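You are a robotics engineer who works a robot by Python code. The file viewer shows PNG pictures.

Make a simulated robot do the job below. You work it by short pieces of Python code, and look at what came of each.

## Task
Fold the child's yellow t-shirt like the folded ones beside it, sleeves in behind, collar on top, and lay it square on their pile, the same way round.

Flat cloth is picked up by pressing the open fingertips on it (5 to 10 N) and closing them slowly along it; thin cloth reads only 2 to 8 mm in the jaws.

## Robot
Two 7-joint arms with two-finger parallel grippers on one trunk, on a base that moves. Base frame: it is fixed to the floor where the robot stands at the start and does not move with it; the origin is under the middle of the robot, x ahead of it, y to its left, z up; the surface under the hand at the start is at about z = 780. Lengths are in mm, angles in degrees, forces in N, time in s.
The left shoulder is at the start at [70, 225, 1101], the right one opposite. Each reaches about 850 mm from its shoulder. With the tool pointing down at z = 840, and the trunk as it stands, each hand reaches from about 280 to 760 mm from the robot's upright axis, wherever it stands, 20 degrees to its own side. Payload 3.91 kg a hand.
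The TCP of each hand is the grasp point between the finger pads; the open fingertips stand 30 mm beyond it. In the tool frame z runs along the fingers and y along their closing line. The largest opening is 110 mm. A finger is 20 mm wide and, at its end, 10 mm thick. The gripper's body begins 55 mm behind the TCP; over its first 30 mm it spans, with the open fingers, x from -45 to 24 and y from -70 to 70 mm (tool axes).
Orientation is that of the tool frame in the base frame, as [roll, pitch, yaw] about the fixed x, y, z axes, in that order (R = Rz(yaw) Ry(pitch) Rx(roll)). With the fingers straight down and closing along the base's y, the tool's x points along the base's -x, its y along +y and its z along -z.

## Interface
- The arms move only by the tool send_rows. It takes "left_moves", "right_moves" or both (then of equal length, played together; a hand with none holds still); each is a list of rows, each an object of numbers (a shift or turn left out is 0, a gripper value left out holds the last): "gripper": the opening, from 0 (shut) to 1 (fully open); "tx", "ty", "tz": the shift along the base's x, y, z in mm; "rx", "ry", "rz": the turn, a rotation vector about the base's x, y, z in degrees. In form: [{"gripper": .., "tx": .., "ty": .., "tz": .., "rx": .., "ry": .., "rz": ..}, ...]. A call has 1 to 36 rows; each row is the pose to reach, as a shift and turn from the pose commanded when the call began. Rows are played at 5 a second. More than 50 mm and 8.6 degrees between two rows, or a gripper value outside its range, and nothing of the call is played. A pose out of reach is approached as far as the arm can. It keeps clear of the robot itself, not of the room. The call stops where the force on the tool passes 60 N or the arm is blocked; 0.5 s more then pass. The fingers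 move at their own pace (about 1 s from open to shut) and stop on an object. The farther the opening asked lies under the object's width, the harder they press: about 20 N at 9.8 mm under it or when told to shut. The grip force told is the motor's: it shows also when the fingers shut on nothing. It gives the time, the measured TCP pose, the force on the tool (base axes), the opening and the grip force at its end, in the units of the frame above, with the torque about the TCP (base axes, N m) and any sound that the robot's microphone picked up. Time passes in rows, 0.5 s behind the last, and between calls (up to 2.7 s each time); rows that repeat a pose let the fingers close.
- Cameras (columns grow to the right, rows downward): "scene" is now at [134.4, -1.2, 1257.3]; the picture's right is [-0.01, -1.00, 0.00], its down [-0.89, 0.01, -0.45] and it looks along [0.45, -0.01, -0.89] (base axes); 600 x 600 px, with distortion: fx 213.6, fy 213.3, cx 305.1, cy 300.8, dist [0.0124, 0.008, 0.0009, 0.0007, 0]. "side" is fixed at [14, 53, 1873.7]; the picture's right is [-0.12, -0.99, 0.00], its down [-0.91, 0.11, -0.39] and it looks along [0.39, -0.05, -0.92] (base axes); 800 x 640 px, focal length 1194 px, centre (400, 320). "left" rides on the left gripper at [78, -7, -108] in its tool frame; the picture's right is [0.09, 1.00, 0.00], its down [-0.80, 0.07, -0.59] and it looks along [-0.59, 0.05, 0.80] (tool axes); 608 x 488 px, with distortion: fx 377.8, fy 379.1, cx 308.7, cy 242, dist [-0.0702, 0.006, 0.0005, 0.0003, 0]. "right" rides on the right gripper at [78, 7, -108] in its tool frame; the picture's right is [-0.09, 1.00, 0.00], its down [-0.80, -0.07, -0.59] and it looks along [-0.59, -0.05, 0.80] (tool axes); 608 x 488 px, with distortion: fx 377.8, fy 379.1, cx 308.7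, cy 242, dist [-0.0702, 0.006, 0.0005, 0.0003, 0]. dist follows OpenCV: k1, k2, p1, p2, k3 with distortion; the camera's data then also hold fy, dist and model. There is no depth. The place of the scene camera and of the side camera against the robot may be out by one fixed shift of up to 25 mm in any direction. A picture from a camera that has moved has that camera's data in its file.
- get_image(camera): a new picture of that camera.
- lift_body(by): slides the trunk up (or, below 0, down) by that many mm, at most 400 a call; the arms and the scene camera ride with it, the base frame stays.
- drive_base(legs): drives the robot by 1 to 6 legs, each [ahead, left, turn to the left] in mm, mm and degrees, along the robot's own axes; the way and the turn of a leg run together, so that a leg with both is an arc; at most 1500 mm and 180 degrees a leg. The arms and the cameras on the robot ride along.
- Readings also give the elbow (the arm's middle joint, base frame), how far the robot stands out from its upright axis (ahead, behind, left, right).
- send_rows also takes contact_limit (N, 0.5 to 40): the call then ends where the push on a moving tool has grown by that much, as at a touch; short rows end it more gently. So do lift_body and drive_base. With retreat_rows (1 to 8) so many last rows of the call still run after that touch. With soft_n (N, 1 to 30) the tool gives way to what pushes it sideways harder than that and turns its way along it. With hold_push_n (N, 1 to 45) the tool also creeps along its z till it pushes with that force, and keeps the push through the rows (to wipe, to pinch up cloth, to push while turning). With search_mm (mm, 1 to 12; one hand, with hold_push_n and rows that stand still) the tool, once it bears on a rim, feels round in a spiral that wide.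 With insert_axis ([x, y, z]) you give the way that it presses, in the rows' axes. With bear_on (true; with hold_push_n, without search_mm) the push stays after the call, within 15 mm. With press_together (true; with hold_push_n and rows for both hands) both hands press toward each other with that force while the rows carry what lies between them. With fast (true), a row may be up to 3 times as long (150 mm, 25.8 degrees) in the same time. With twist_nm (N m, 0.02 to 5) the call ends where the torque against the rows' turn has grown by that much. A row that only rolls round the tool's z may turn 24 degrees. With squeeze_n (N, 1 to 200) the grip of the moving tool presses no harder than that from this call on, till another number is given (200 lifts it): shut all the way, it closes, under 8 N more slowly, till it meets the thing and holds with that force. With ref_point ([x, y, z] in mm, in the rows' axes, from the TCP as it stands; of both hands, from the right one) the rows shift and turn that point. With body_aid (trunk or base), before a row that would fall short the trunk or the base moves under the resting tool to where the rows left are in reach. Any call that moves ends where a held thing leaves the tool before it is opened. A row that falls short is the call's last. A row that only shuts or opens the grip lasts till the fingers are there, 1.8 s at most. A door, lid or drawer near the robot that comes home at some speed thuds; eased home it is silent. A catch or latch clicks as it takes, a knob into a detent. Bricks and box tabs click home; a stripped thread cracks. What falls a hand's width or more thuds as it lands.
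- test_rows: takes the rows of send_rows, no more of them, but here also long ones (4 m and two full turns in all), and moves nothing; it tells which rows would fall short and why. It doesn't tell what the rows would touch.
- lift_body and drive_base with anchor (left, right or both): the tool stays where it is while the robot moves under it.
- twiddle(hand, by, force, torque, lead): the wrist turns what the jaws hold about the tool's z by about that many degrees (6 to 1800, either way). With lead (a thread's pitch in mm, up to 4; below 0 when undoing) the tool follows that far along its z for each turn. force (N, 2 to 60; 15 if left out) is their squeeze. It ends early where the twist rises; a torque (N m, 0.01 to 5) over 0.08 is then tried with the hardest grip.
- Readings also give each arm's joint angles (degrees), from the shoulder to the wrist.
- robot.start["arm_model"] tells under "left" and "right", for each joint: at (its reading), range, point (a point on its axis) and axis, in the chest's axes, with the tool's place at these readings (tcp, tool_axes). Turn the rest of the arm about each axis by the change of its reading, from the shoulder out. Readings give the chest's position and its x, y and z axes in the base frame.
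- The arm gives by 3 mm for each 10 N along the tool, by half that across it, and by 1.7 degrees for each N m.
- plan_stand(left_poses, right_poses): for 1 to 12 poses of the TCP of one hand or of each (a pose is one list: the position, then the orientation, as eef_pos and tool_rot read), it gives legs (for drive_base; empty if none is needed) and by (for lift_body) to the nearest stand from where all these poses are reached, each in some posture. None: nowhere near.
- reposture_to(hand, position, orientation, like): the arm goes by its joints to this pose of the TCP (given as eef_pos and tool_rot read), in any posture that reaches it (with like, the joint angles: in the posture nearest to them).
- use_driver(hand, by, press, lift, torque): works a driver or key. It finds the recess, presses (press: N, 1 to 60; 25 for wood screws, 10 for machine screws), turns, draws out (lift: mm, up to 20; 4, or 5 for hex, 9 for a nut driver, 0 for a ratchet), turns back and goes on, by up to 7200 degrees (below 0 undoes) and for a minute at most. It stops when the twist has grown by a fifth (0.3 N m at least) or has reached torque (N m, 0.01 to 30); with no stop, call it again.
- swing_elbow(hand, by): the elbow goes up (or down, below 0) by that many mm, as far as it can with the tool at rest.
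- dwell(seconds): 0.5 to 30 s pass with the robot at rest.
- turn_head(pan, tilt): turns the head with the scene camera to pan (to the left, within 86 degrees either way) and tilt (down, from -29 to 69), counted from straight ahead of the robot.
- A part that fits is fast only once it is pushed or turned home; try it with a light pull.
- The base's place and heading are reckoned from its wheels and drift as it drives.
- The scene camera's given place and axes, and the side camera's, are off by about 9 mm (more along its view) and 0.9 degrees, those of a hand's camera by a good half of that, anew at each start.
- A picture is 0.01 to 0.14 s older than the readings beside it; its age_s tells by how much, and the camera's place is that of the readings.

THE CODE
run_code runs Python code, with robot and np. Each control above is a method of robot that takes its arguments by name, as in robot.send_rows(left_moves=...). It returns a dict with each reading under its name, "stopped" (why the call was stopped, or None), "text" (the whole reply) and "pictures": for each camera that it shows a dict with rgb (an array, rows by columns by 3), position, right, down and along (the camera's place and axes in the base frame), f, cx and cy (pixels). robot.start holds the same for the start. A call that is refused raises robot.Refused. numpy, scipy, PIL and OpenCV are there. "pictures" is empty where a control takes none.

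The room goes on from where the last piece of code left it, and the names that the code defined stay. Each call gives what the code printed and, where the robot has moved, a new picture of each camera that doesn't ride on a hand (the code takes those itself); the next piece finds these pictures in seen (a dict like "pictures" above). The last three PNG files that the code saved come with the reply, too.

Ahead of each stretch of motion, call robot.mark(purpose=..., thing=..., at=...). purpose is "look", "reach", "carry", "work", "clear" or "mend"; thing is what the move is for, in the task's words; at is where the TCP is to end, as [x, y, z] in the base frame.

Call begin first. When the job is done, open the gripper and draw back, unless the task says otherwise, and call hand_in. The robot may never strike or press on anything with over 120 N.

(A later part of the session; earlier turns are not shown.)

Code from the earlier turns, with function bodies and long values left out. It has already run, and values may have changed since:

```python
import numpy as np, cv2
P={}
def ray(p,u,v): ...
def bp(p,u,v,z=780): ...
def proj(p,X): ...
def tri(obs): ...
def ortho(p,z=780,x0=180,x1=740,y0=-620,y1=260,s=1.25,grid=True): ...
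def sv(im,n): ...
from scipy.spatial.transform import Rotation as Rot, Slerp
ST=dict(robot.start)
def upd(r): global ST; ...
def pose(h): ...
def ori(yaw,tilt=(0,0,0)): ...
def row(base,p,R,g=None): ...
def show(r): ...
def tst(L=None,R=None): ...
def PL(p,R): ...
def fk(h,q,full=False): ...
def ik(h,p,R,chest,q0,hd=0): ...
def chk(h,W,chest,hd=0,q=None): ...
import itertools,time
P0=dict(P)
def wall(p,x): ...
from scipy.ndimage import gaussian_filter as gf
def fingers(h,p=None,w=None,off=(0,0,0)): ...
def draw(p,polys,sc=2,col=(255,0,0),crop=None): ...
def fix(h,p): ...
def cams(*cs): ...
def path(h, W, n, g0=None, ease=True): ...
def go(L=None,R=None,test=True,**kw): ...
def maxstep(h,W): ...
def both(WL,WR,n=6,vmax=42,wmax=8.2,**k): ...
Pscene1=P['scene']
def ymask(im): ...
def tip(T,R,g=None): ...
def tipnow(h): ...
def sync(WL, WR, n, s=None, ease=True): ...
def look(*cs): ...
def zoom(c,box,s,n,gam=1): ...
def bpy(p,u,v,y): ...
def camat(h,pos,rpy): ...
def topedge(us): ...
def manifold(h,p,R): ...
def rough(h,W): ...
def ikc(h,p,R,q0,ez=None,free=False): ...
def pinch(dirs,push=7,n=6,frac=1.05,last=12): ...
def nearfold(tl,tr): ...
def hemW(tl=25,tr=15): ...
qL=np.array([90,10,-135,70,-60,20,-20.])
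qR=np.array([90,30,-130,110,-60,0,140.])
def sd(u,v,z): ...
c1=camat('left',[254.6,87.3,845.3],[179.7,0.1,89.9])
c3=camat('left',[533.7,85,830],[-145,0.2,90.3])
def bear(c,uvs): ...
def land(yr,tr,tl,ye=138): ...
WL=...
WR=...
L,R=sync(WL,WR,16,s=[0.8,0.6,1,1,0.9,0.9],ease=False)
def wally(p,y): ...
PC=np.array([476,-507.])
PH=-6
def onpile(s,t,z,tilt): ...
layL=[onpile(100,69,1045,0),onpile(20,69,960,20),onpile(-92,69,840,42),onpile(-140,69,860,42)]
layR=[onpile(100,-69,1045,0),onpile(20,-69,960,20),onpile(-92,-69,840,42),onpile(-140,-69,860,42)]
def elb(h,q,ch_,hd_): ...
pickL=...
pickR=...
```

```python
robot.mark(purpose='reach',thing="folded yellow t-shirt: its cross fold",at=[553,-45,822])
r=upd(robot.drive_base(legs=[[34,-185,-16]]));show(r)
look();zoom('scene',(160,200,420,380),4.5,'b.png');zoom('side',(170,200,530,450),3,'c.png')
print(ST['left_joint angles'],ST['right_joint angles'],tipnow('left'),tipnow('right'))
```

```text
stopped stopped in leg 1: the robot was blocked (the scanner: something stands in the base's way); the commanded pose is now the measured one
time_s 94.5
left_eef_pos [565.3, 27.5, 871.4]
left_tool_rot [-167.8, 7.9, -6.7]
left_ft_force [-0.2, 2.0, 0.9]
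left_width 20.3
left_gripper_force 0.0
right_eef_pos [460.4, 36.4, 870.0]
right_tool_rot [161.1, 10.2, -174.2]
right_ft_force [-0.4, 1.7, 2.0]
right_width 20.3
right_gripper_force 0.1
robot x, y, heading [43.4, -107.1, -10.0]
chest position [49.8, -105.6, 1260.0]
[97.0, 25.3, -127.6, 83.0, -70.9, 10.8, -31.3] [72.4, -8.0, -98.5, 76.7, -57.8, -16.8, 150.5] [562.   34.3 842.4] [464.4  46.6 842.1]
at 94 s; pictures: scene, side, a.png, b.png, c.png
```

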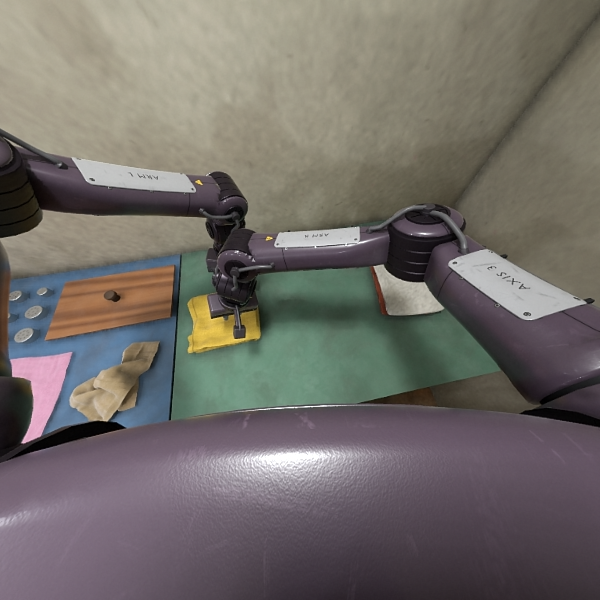

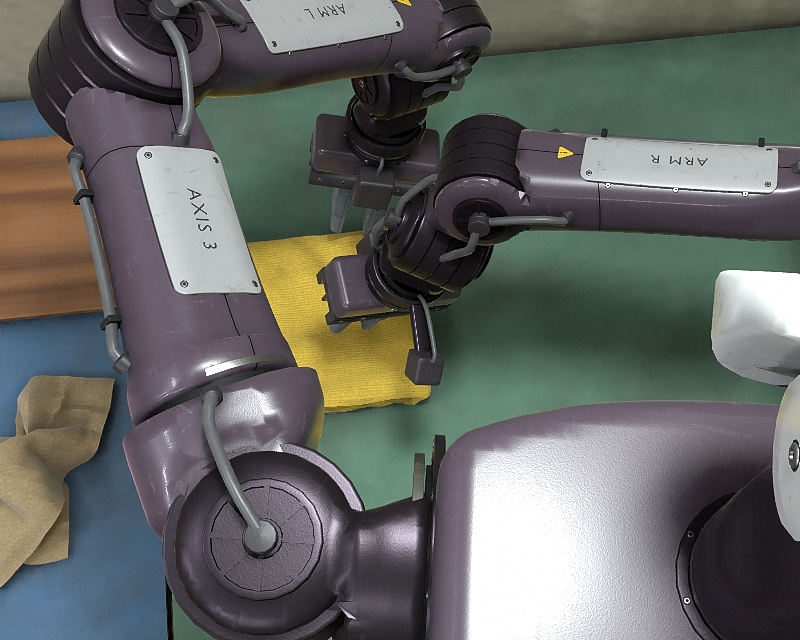

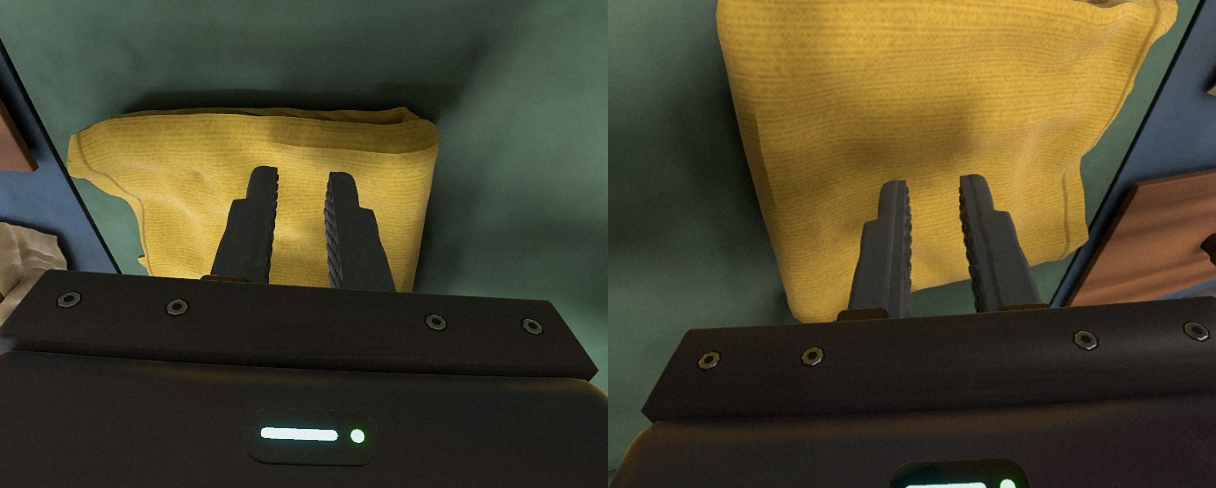

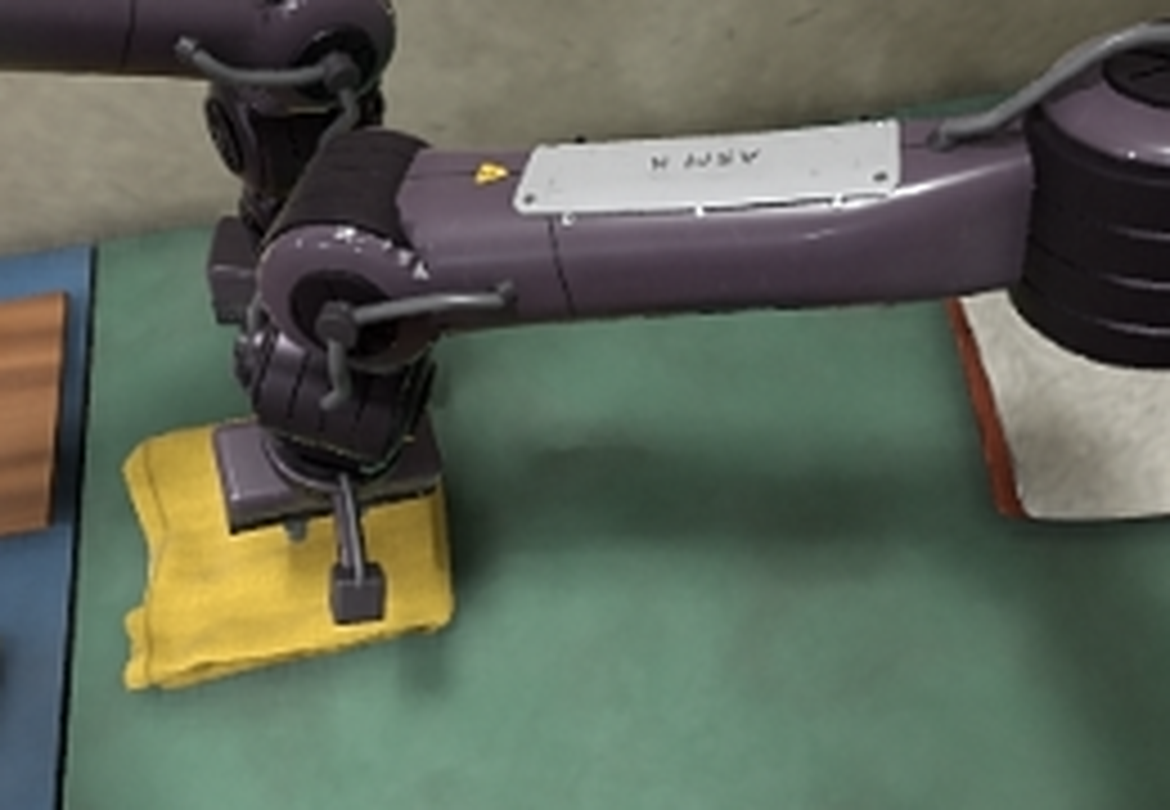

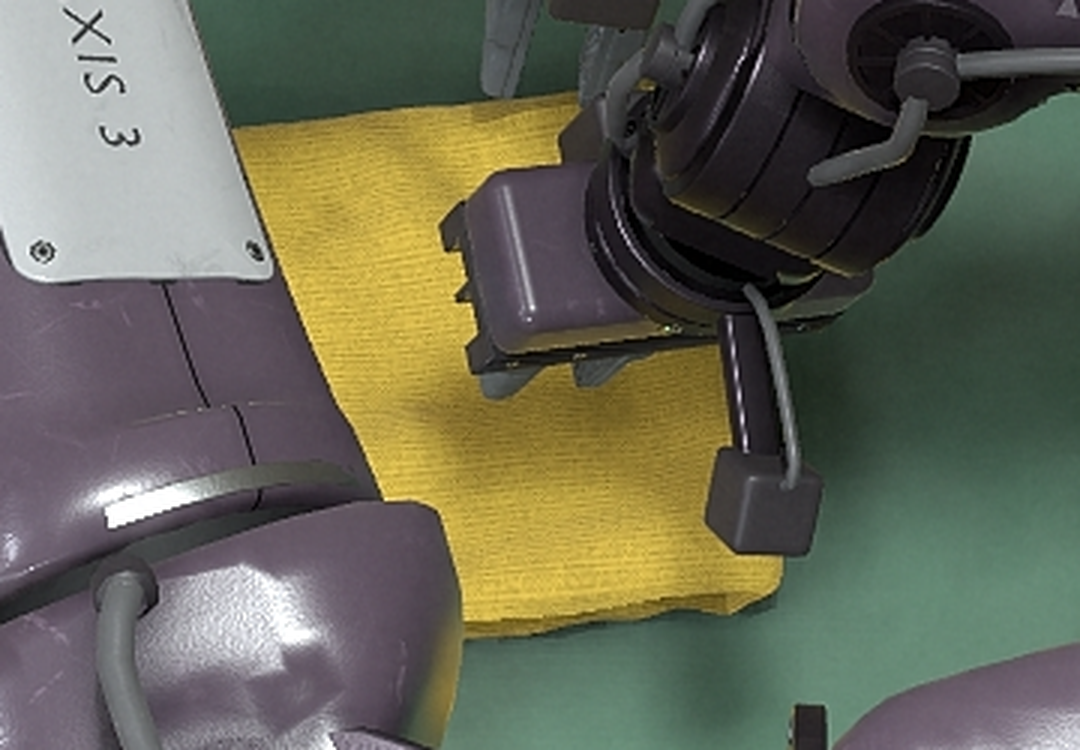

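```python
Pk={k:P[k] for k in P}
robot.mark(purpose='look',thing="floor right of the base, where the scanner stopped",at=[460,36,870])
r=upd(robot.turn_head(pan=-80,tilt=55));print(r['text'])
cams('scene');zoom('scene',(0,0,600,600),1.8,'a.png',0.7)
```

```text
time_s: 96.4
left_eef_pos: [565.3, 27.5, 871.4]
left_tool_rot: [-167.8, 7.9, -6.7]
left_ft_force: [-0.2, 2.0, 0.9]
left_moment: [-0.27, 0.01, 0.18]
left_width: 20.3
left_gripper_force: 0.1
left_joint angles: [97.0, 25.3, -127.6, 83.0, -70.9, 10.8, -31.3]
left_elbow: [446.0, 165.0, 1282.0]
right_eef_pos: [460.4, 36.5, 870.0]
right_tool_rot: [161.1, 10.2, -174.2]
right_ft_force: [-0.5, 1.8, 2.0]
right_moment: [-0.29, -0.05, -0.13]
right_width: 20.3
right_gripper_force: 0.0
right_joint angles: [72.4, -8.0, -98.5, 76.7, -57.8, -16.8, 150.5]
right_elbow: [359.0, -330.0, 1168.0]
trunk travel left (down, up): [-755.0, 185.0]
robot x, y, heading: [43.4, -107.1, -10.0]
stands out: [610.0, 260.0, 420.0, 280.0]
chest position: [49.8, -105.7, 1260.0]
chest axes: [[0.9841, -0.1775, -0.0046], [0.1775, 0.9841, -0.0014], [0.0047, 0.0006, 1.0]]
head pan, tilt: [-80.1, 55.0]
stops so far: 1
at 96 s; pictures: scene, side, a.png
```

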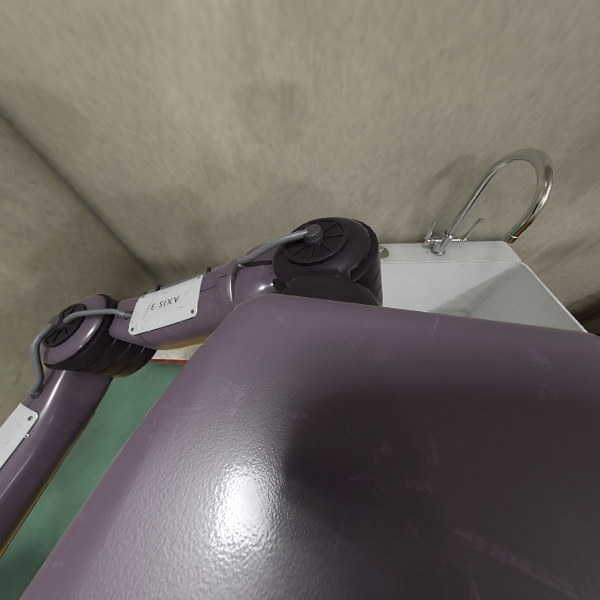

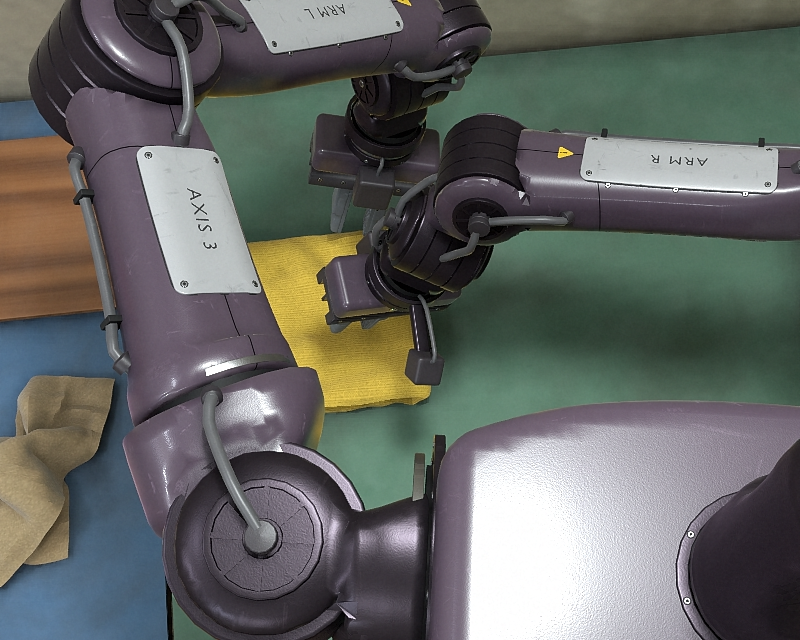

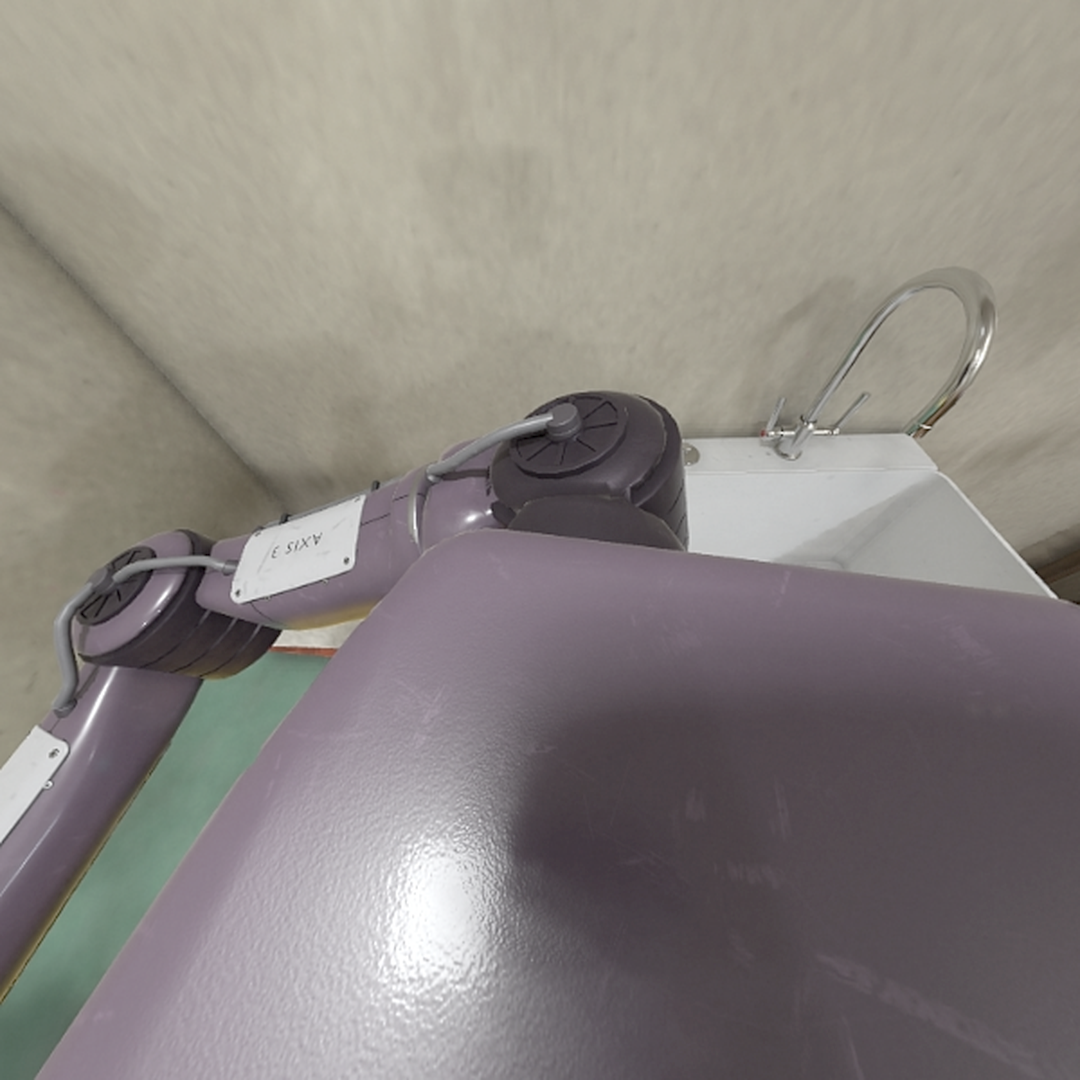

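```python
S=P['scene'];print(S['position'])
print('back edge',bpy(S,503,241,-912),bpy(S,382,244,-912))
z=bpy(S,503,241,-912)[2]
print('rim',[bp(S,u,v,z) for u,v in[(521,261),(586,331),(440,251),(384,253)]])
print('tap top',bpy(S,530,152,-750))
# earlier hand pictures: grey panel and bar
for uv in[(0,162),(36,153),(75,270),(0,300)]:
    o,r=ray(c3,*uv);print('c3',uv,o,r.round(2).tolist(),[(o+r*(y-o[1])/r[1]) for y in(-350,-400)])
for uv in[(125,190),(45,268),(5,297),(15,280)]:
    o,r=ray(c1,*uv);print('c1',uv,r.round(2).tolist(),[(o+r*(y-o[1])/r[1]) for y in(-350,-400)])
```

```text
[  99.3 -208.3 1429.5]
back edge [-711.8 -912.   848.6] [-227.1 -912.   836.9]
rim [array([-716.5, -797.2,  848.6]), array([-727.5, -506.5,  848.6]), array([-439.8, -855.3,  848.6]), array([-217.3, -844.9,  848.6])]
tap top [-395.1 -750.  1223. ]
c3 (0, 162) [593.7 162.5 923.5] [-0.9, -0.37, -0.22] [array([-655.8, -350. ,  616.5]), array([-777.7, -400. ,  586.5])]
c3 (36, 153) [593.7 162.5 923.5] [-0.88, -0.37, -0.29] [array([-642.6, -350. ,  519.3]), array([-763.2, -400. ,  479.9])]
c3 (75, 270) [593.7 162.5 923.5] [-0.76, -0.6, -0.25] [array([ -55.1, -350. ,  713.7]), array([-118.4, -400. ,  693.2])]
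c3 (0, 300) [593.7 162.5 923.5] [-0.79, -0.6, -0.09] [array([ -78.7, -350. ,  842.9]), array([-144.3, -400. ,  835. ])]
c1 (125, 190) [-0.4, -0.46, -0.79] [array([-188.1, -350. ,   80.6]), array([-230.6, -400. ,   -4.6])]
c1 (45, 268) [-0.53, -0.58, -0.62] [array([-226.2, -350. ,  402.5]), array([-272.4, -400. ,  348.6])]
c1 (5, 297) [-0.59, -0.6, -0.55] [array([-255.7, -350. ,  486.8]), array([-304.9, -400. ,  441.2])]
c1 (15, 280) [-0.58, -0.58, -0.58] [array([-264.1, -350. ,  441.8]), array([-314.1, -400. ,  391.8])]
at 96 s; pictures: none, as the robot has not moved
```

```python
C=np.array([-155,-305.])
layL=[onpile(100,69,1045,15),onpile(20,69,960,25),onpile(-92,69,840,40),onpile(-125,69,855,40)];layR=[onpile(100,-69,1045,15),onpile(20,-69,960,25),onpile(-92,-69,840,40),onpile(-125,-69,855,40)]
res=[];t=time.time()
for x,y,hd_,z in itertools.product([50,85,115],[-120,-160,-200],[-30,-40,-50],[1260,1330]):
    c=Rot.from_euler('z',-hd_,degrees=True).apply([C[0]-x,C[1]-y,0])[:2]
    if c[1]>-255:continue
    st_=(x+5,y-4,z);a=chk('left',layL,st_,hd_,np.array([120,20,-135,80,-60,20,90.]));b=chk('right',layR,st_,hd_,np.array([120,20,-135,80,-60,20,30.]))
    res.append((round(max(e for q,e in a+b)),x,y,hd_,z,c.round(),[round(e) for q,e in a+b],a[2][0],b[2][0]))
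for r in sorted(res,key=lambda r:r[0])[:14]:print(*r)
print(time.time()-t)
for tl in(30,35,40,45):
    pickL=[tip((553,-25,800),ori(-180,(tl,0,0))),tip((553,-5,790),ori(-180,(tl,0,0))),tip((553,-30,900),ori(-180,(20,0,0))),tip((553,-80,1030),ori(-170))]
    pickR=[tip((415,-25,800),ori(0,(tl,0,0))),tip((415,-5,790),ori(0,(tl,0,0))),tip((415,-30,900),ori(0,(20,0,0))),tip((415,-104,1030),ori(10))]
    for st_,hd_ in(((50,-106,1260),-10),((50,-110,1260),-22),((55,-125,1260),-28),((50,-106,1330),-10)):
        a=chk('left',pickL,st_,hd_,qL);b=chk('right',pickR,st_,hd_,qR);print(tl,st_,hd_,[round(e) for q,e in a+b])
```

```text
0 50 -120 -30 1330 [ -85. -263.] [0, 0, 0, 0, 0, 0, 0, 0] [  56.5  -20.  -104.1   54.1  -80.5  -63.3  105.6] [  85.4   52.7 -144.   102.5    7.5  -22.8    6.9]
0 85 -120 -30 1330 [-115. -280.] [0, 0, 0, 0, 0, 0, 0, 0] [ 45.7 -19.4 -91.2  54.1 -81.  -81.1  98.5] [  83.8   59.5 -144.   106.5    9.9  -22.7    0.1]
0 115 -120 -30 1330 [-141. -295.] [0, 0, 0, 0, 0, 0, 0, 0] [ 39.1 -20.  -85.9  54.9 -78.2 -90.6  93.2] [  82.1   65.4 -144.   109.5   11.9  -21.8   -5.6]
10 50 -120 -50 1260 [  10. -276.] [0, 0, 0, 4, 10, 0, 0, 0] [  96.4  -18.2 -136.2   90.   -77.4  -12.3  154.3] [  98.9   24.5 -144.    98.6   -2.8  -15.4   22.1]
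11 50 -120 -50 1330 [  10. -276.] [0, 0, 0, 2, 11, 0, 0, 0] [  83.3  -19.3 -140.7   77.6  -75.1  -18.8  150.1] [  87.2   21.3 -144.    87.9    2.7  -15.4   18. ]
17 85 -160 -50 1260 [ -43. -277.] [0, 0, 3, 17, 0, 0, 0, 0] [  96.   -20.  -134.2   98.   -81.   -12.9  164. ] [  98.7   28.9 -144.   108.6   -2.4  -23.2   18.7]
17 85 -160 -50 1330 [ -43. -277.] [0, 0, 0, 17, 0, 0, 0, 0] [  81.2  -20.  -138.5   84.7  -81.   -21.9  159.2] [  86.6   25.5 -144.    97.9    4.2  -23.1   13.5]
18 50 -120 -40 1330 [ -38. -273.] [0, 0, 1, 18, 0, 0, 0, 0] [  73.   -20.  -127.2   65.7  -81.   -34.3  132.6] [  86.9   36.6 -144.    95.8    4.6  -20.    13.1]
18 85 -120 -50 1330 [ -13. -303.] [0, 0, 2, 18, 0, 0, 0, 0] [  79.   -20.  -135.2   75.3  -81.   -22.8  150.3] [  87.    27.8 -144.    93.4    4.2  -16.9   12.3]
20 85 -120 -50 1260 [ -13. -303.] [0, 0, 5, 20, 0, 0, 0, 0] [  94.1  -20.  -132.5   89.2  -81.   -13.   156. ] [  98.8   31.8 -144.   104.1   -2.2  -17.    16.1]
23 50 -120 -40 1260 [ -38. -273.] [0, 0, 8, 23, 0, 0, 0, 0] [  89.7  -20.  -127.8   81.4  -81.   -21.4  141. ] [  98.7   41.9 -144.   106.5   -3.4  -20.1   15.8]
30 85 -160 -40 1330 [ -91. -265.] [0, 0, 14, 30, 0, 0, 0, 0] [  76.5  -20.  -131.2   78.8  -81.   -31.5  144.6] [  85.    40.8 -144.   104.7    7.2  -27.     7.5]
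30 115 -160 -50 1330 [ -62. -300.] [0, 0, 14, 30, 0, 0, 0, 0] [  80.5  -20.  -136.    85.6  -81.   -22.7  159.4] [  85.7   31.6 -144.   102.     6.   -23.8    7.6]
30 115 -200 -50 1330 [ -93. -274.] [0, 0, 14, 30, 0, 0, 0, 0] [  81.7  -20.  -138.6   93.6  -81.   -22.6  167.2] [  84.6   28.7 -144.   105.7    6.6  -30.1    8.6]
8.531506061553955
30 (50, -106, 1260) -10 [0, 0, 0, 0, 0, 0, 0, 1]
30 (50, -110, 1260) -22 [0, 0, 0, 0, 0, 0, 0, 0]
30 (55, -125, 1260) -28 [0, 0, 0, 0, 0, 0, 0, 2]
30 (50, -106, 1330) -10 [0, 0, 0, 0, 0, 0, 0, 0]
35 (50, -106, 1260) -10 [0, 0, 0, 0, 0, 0, 0, 1]
35 (50, -110, 1260) -22 [0, 0, 0, 0, 0, 0, 0, 0]
35 (55, -125, 1260) -28 [0, 0, 0, 0, 0, 0, 0, 2]
35 (50, -106, 1330) -10 [0, 0, 0, 0, 0, 0, 0, 0]
40 (50, -106, 1260) -10 [9, 4, 0, 0, 0, 0, 0, 1]
40 (50, -110, 1260) -22 [0, 0, 0, 0, 0, 0, 0, 0]
40 (55, -125, 1260) -28 [0, 0, 0, 0, 0, 0, 0, 2]
40 (50, -106, 1330) -10 [11, 6, 0, 0, 0, 0, 0, 0]
45 (50, -106, 1260) -10 [27, 23, 0, 0, 0, 0, 0, 1]
45 (50, -110, 1260) -22 [12, 8, 0, 0, 0, 0, 0, 0]
45 (55, -125, 1260) -28 [4, 0, 0, 0, 0, 0, 0, 2]
45 (50, -106, 1330) -10 [28, 23, 0, 0, 0, 0, 0, 0]
at 96 s; pictures: none, as the robot has not moved
```

```python
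L=Pk['left'];R=Pk['right']
for z in(790,800):
    print(z,'L',bp(L,438,130,z),bp(L,414,290,z),'side edge',bp(L,400,123,z+5),bp(L,200,113,z+5),'R',bp(R,110,20,z),bp(R,150,170,z),bp(R,183,305,z))
print('side',sd(430,392,797),sd(330,411,786))
robot.mark(purpose='reach',thing="folded yellow t-shirt: its cross fold",at=[553,-62,842])
r=upd(robot.turn_head(pan=0,tilt=63))
TL=36
WL=[tip((556,-15,842),ori(-180,(26,3,0)),32),tip((553,-42,822),ori(-180,(TL,0,0)),38)]
WR=[tip((430,-12,842),ori(3,(30,-2,0)),32),tip((418,-42,822),ori(0,(TL,0,0)),38)]
L,R=both(WL,WR,n=8);L=[(w[0],w[1],38) for w in L];R=[(w[0],w[1],38) for w in R]
r=go(L,R);look();print(ST['left_joint angles'],ST['right_joint angles'],tipnow('left'),tipnow('right'))
```

```text
790 L [568.1 -24.  790. ] [448.5 -28.  790. ] side edge [572.9  -5.4 795. ] [573.5  99.1 795. ] R [407.9 -22.8 790. ] [473.  -21.6 790. ] [578.2 -23.3 790. ]
800 L [572.9 -22.9 800. ] [460.  -26.6 800. ] side edge [577.6  -5.3 805. ] [578.2  93.1 805. ] R [405.6 -21.8 800. ] [466.7 -20.6 800. ] [565.6 -22.2 800. ]
side [401.4 -20.1 797. ] [397.7  76.9 786. ]
stopped None
time_s 100.9
left_eef_pos [553.4, -60.6, 846.9]
left_tool_rot [-144.2, 0.2, 0.0]
left_ft_force [1.0, 2.2, 2.1]
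left_width 38.2
left_gripper_force 0.1
right_eef_pos [418.4, -60.3, 847.0]
right_tool_rot [144.2, -0.1, -179.9]
right_ft_force [0.2, 0.6, 3.4]
right_width 38.2
right_gripper_force 0.1
robot x, y, heading [43.4, -107.1, -10.0]
chest position [49.3, -107.9, 1261.0]
[88.3, -11.0, -139.8, 57.2, -82.6, 17.6, -14.6] [63.2, 20.6, -96.4, 96.0, -44.5, -7.5, 143.6] [553.3 -43.1 822.6] [418.3 -42.8 822.7]
at 101 s; pictures: scene, side, a.png
```

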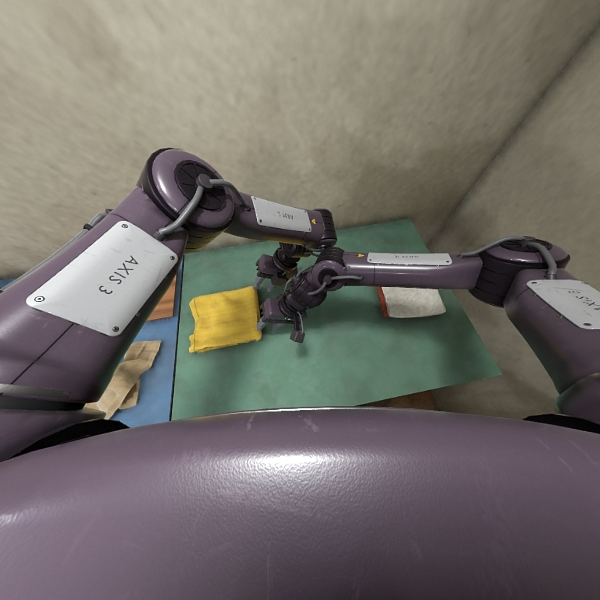

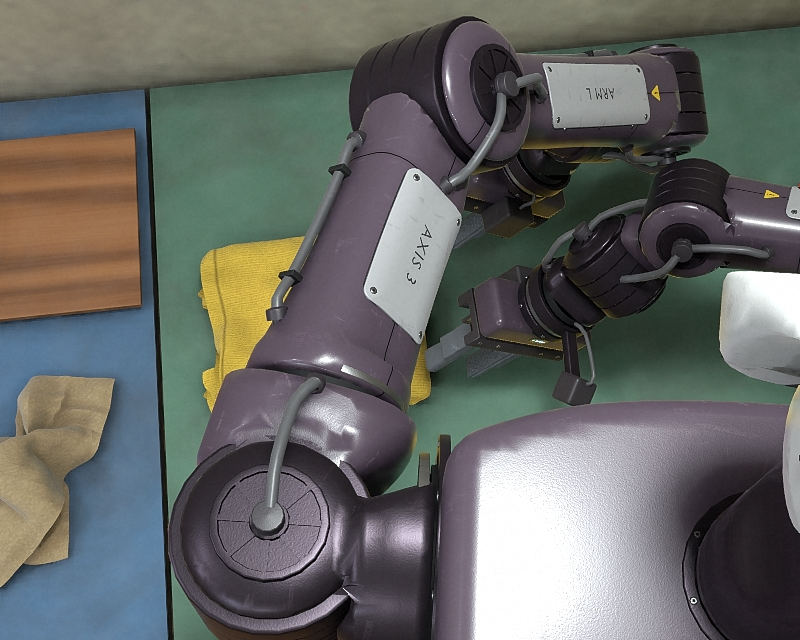

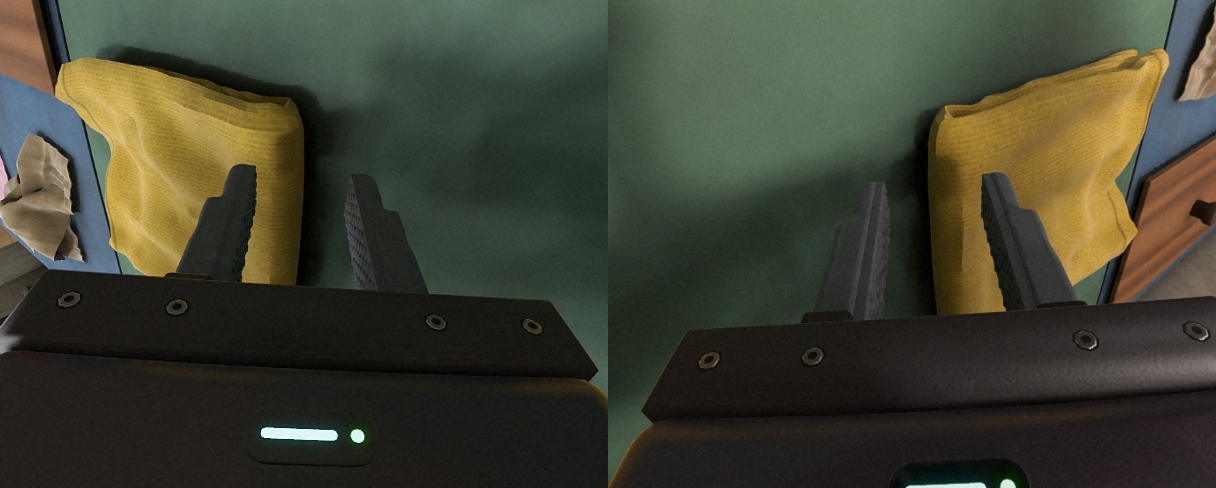

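```python
L=P['left'];R=P['right']
def yz(c,uv):
    o,r=ray(c,*uv);return [(z,round(float((o+r*(z-o[2])/r[2])[1]),1),round(float((o+r*(z-o[2])/r[2])[0]))) for z in(782,790,798,806)]
print('L now',yz(L,(304,150)),yz(L,(298,270)));print('L old',yz(Pk['left'],(436,165)))
print('R now',yz(R,(320,165)),yz(R,(329,300)));print('R old',yz(Pk['right'],(112,50)))
zoom('left',(150,60,400,290),4,'b.png',0.7);zoom('right',(250,60,500,320),4,'c.png',0.7)
print('corner top L',tri([(L,297,130),(Pk['left'],428,150)]))
sv(ortho(P['scene'],z=800,x0=330,x1=650,y0=-100,y1=240,s=3),'a.png')
```

```text
L now [(782, -16.9, 551), (790, -22.4, 556), (798, -27.8, 560), (806, -33.3, 564)] [(782, -20.1, 469), (790, -25.4, 477), (798, -30.7, 486), (806, -36.0, 494)]
L old [(782, -27.1, 544), (790, -26.1, 549), (798, -25.2, 553), (806, -24.2, 558)]
R now [(782, -15.6, 426), (790, -21.2, 422), (798, -26.9, 417), (806, -32.5, 413)] [(782, -17.0, 525), (790, -22.5, 515), (798, -28.0, 505), (806, -33.6, 496)]
R old [(782, -25.5, 421), (790, -24.6, 418), (798, -23.7, 416), (806, -22.8, 414)]
corner top L [564.  -20.4 796.5]
at 101 s; pictures: b.png, c.png, a.png
```

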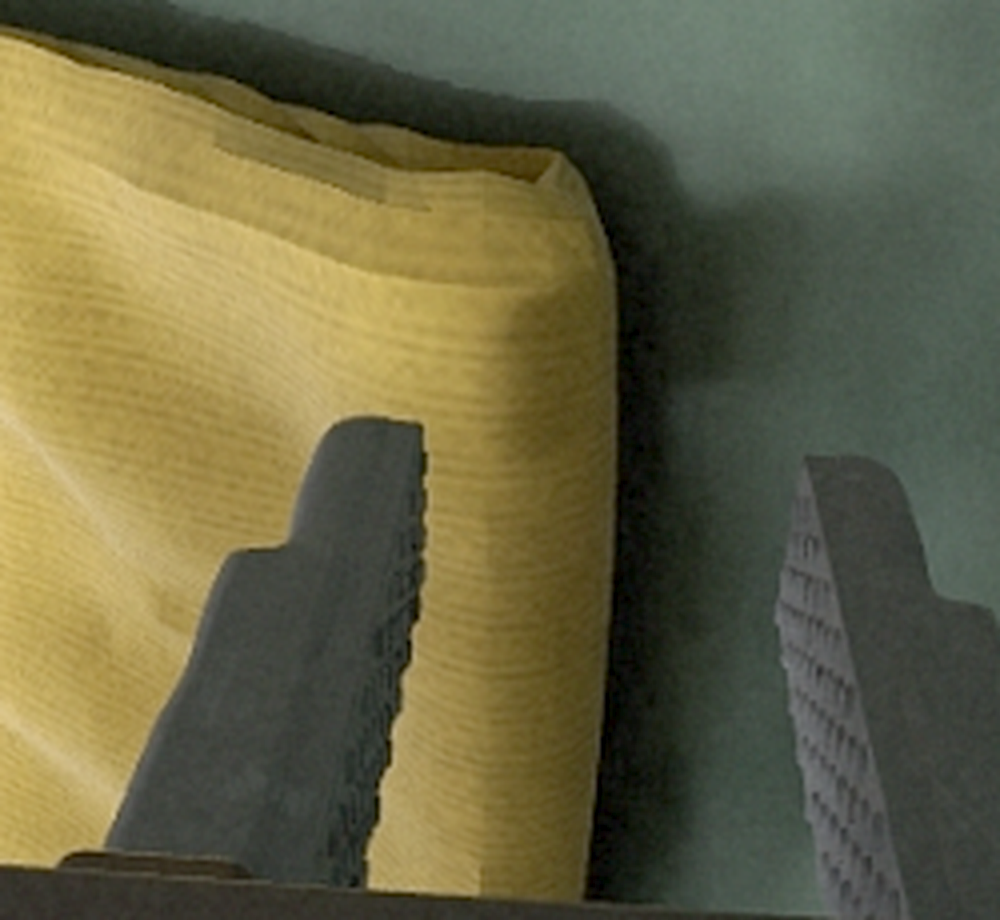

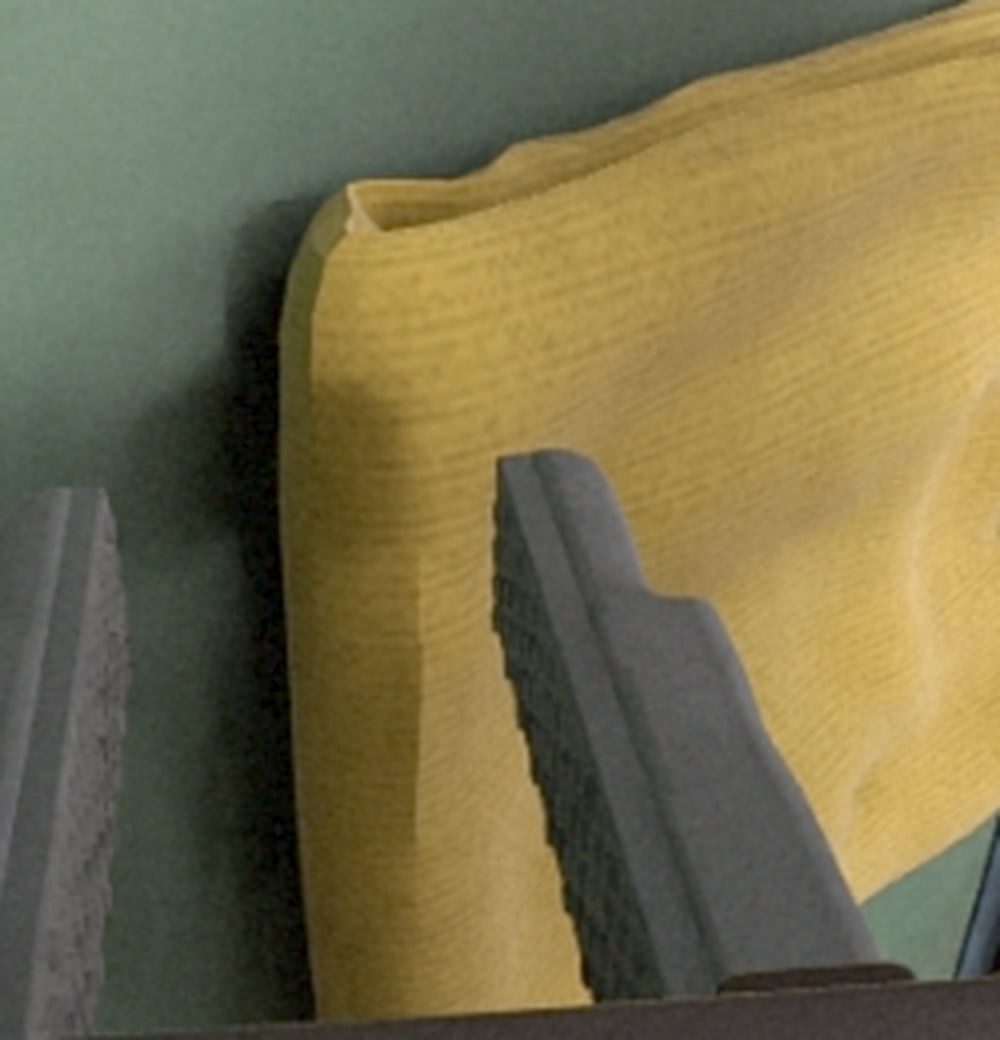

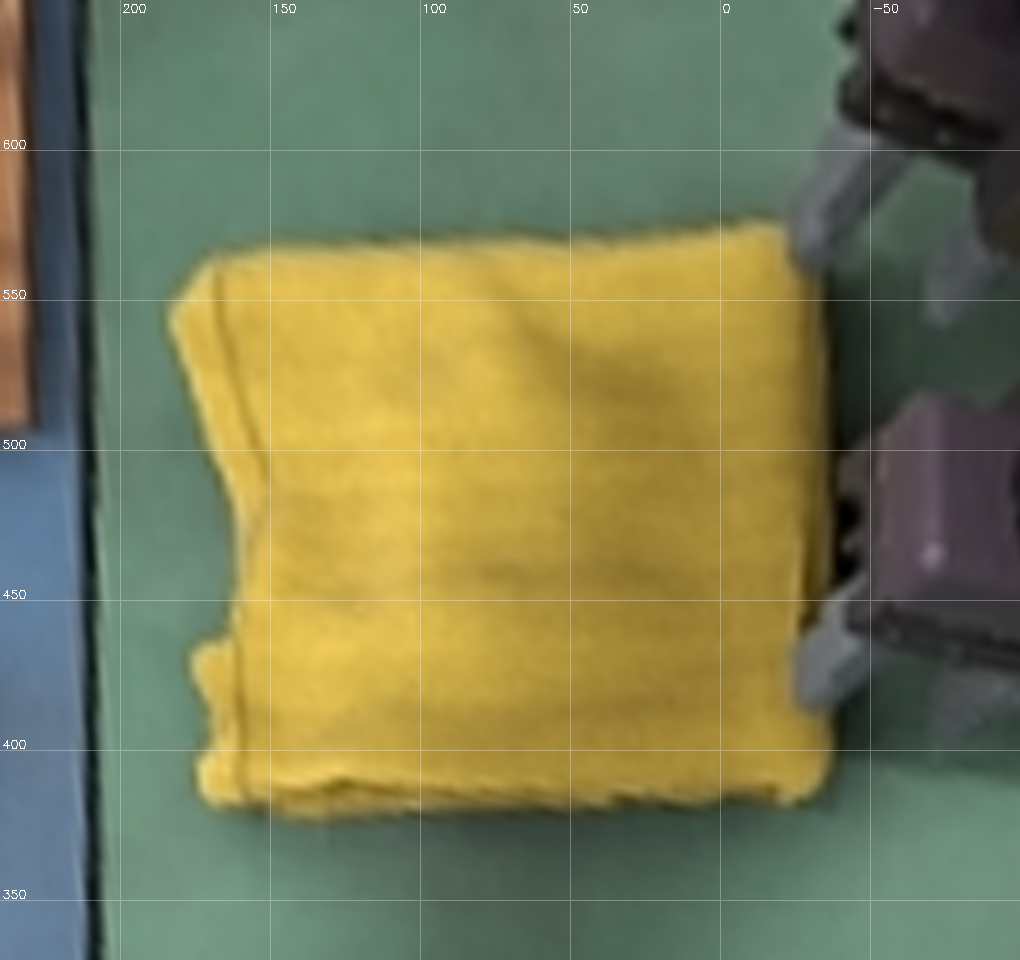

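```python
c_=np.array([0,np.cos(np.radians(TL)),np.sin(np.radians(TL))])
def lowpose(h,x,y,z,w): return tip(np.array([x,y,z])+c_*w/2,ori(-180 if h=='left' else 0,(TL,0,0)))[:2]
seq=[(-48,806),(-37,799),(-29,793),(-27,789),(-26,786),(-26,783),(-26,780)]
L=[lowpose('left',554,y,z,38) for y,z in seq];R=[lowpose('right',420,y,z,38) for y,z in seq]
r=go(L,R,contact_limit=5);look()
for h in('left','right'):print(h,'lower pad edge',tipnow(h)-c_*ST[h+'_width']/2)
zoom('left',(150,60,400,290),4,'b.png',0.7);zoom('right',(250,60,500,320),4,'c.png',0.7)
```

```text
stopped stopped in row 6 (right hand): the force on the tool changed by as much as was asked; the commanded pose now lies on the row's line, as far along as the tool got
time_s 103.5
left_eef_pos [553.9, -28.9, 821.8]
left_tool_rot [-143.8, -0.2, 0.0]
left_ft_force [-0.5, 4.5, 3.1]
left_width 38.2
left_gripper_force 0.0
right_eef_pos [420.4, -28.1, 822.7]
right_tool_rot [143.7, -0.1, -179.9]
right_ft_force [0.3, -0.8, 1.7]
right_width 38.2
right_gripper_force 0.1
robot x, y, heading [43.4, -107.1, -10.0]
chest position [49.4, -107.5, 1260.9]
left lower pad edge [554.  -26.6 786.4]
right lower pad edge [420.3 -25.8 787.3]
at 104 s; pictures: scene, side, a.png, b.png, c.png
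```

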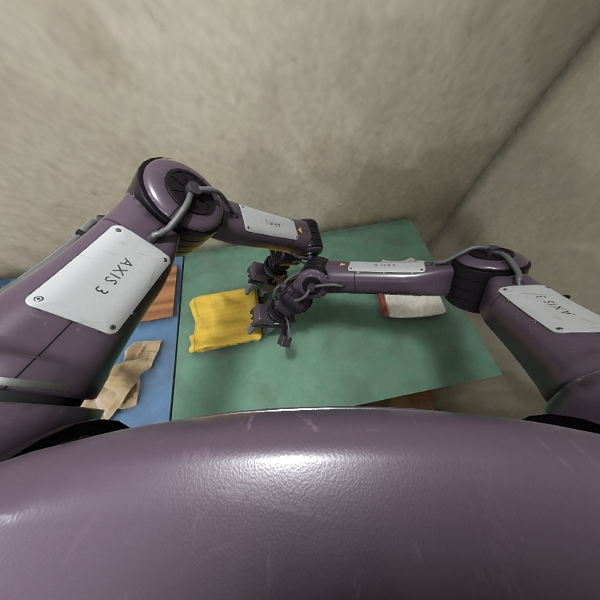

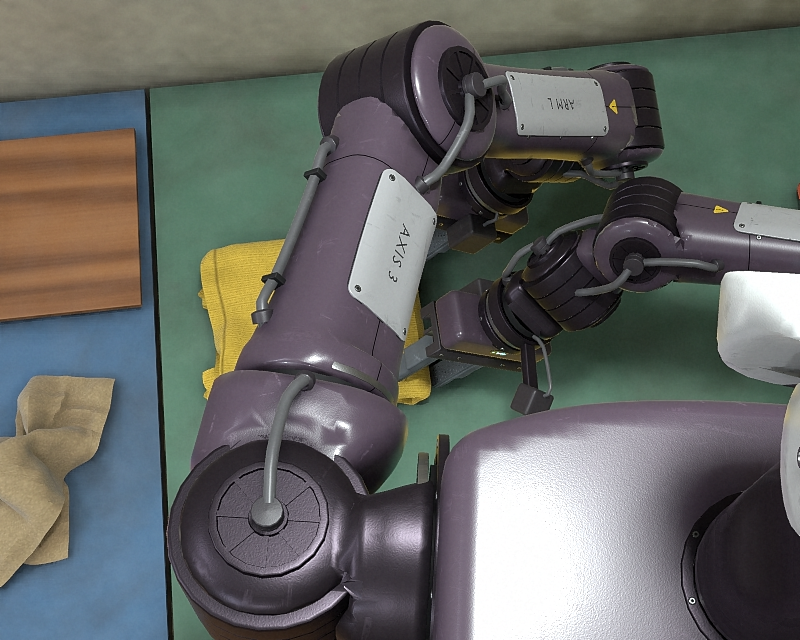

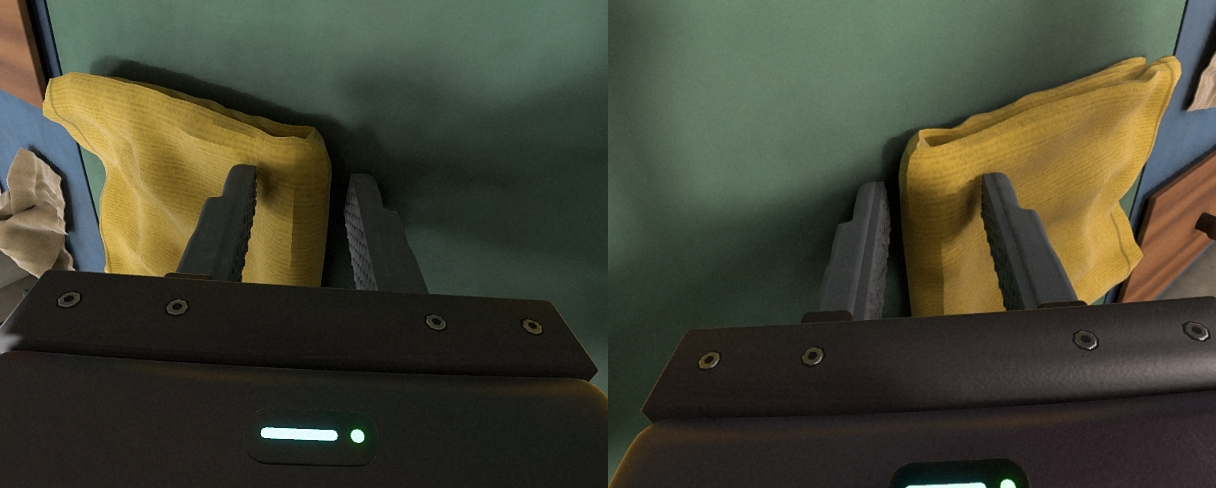

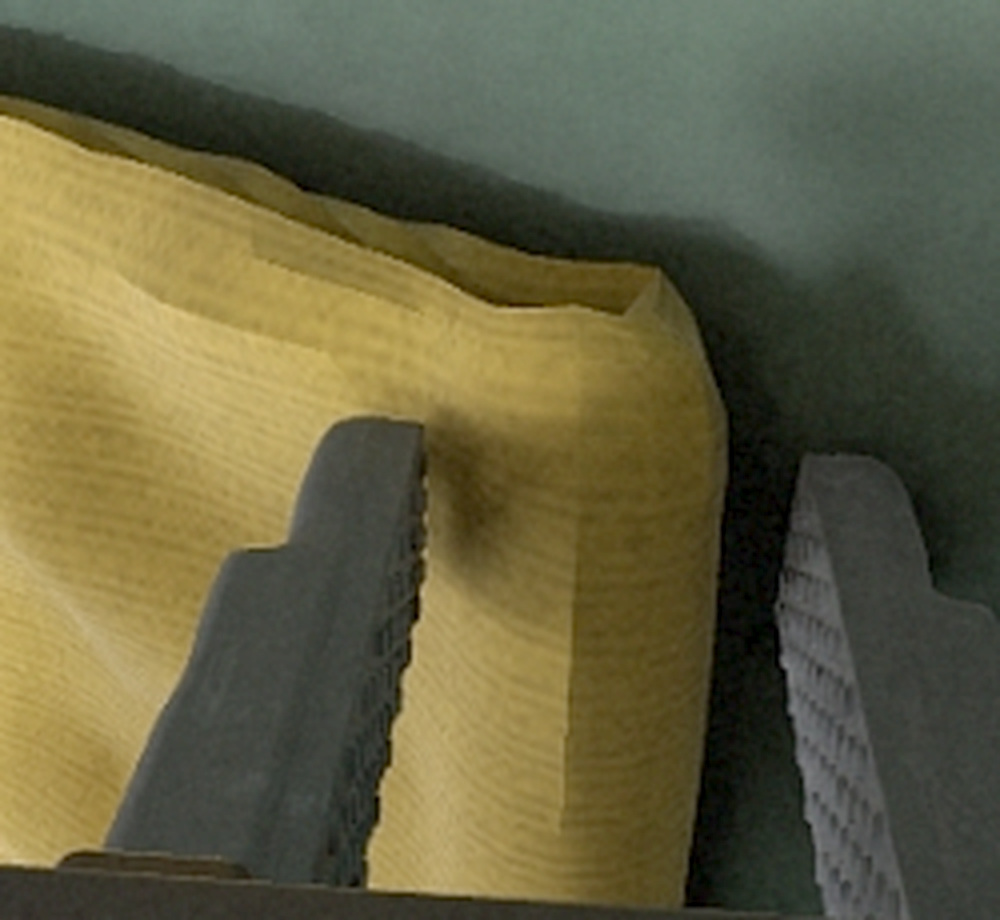

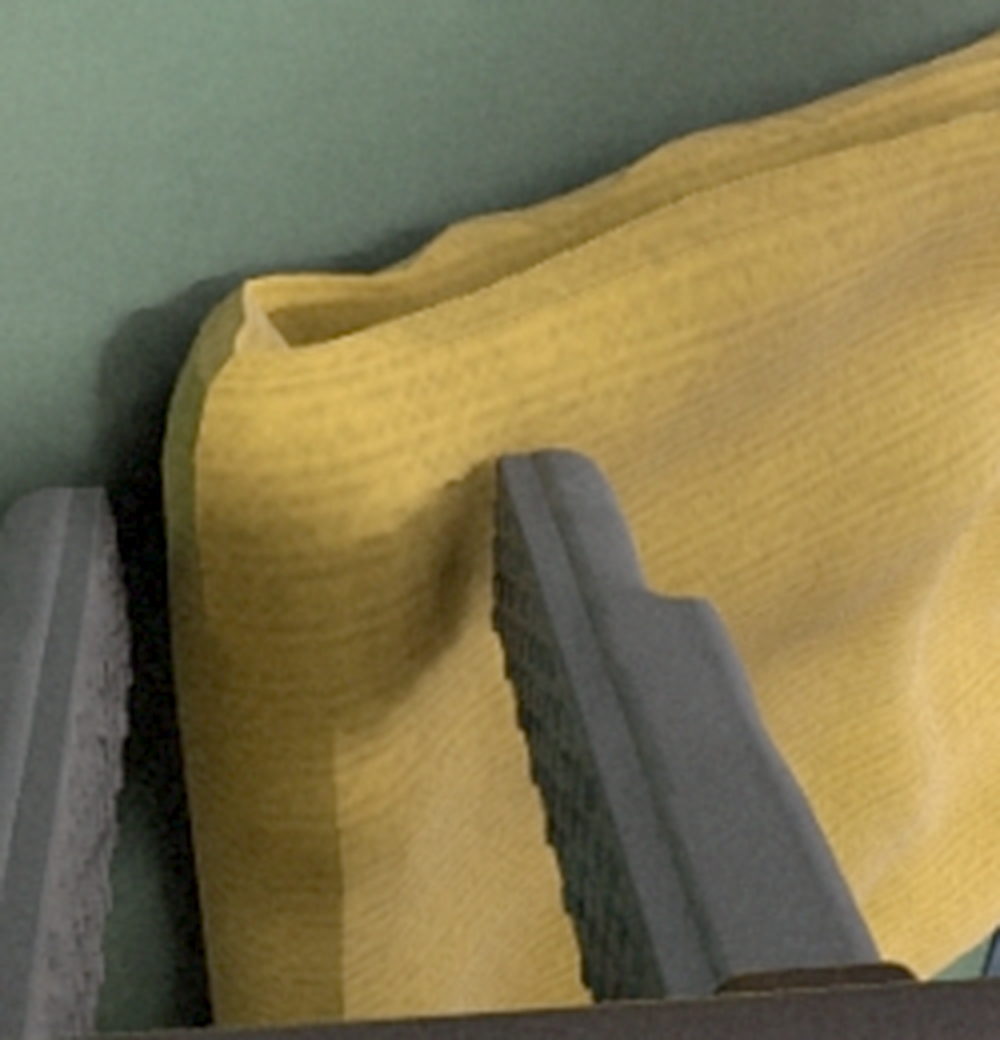

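```python
gs=[38,33,28,23,18,13,0,0,0,0]
ws=[38,38,33,28,23,18,13,11,11,11]
ys=[-23,-21,-17,-12.5,-8.5,-4.5,-1.5,0,0,0]
L=[lowpose('left',554,y,786.2,w)+(g,) for y,w,g in zip(ys,ws,gs)];R=[lowpose('right',420,y,786.8,w)+(g,) for y,w,g in zip(ys,ws,gs)]
L[0]=L[0][:2];R[0]=R[0][:2]
r=go(L,R);look()
zoom('left',(150,60,400,290),4,'b.png',0.7);zoom('right',(250,60,500,320),4,'c.png',0.7)
```

```text
stopped None
time_s 108.6
left_eef_pos [553.7, -13.3, 814.5]
left_tool_rot [-143.6, 0.0, 0.0]
left_ft_force [0.7, 1.2, 4.5]
left_width 9.0
left_gripper_force 8.4
right_eef_pos [419.4, -13.1, 814.8]
right_tool_rot [144.2, 0.0, 179.7]
right_ft_force [0.3, -0.1, 3.0]
right_width 8.6
right_gripper_force 11.6
robot x, y, heading [43.4, -107.2, -10.0]
chest position [48.9, -107.7, 1261.0]
at 109 s; pictures: scene, side, a.png, b.png, c.png
```

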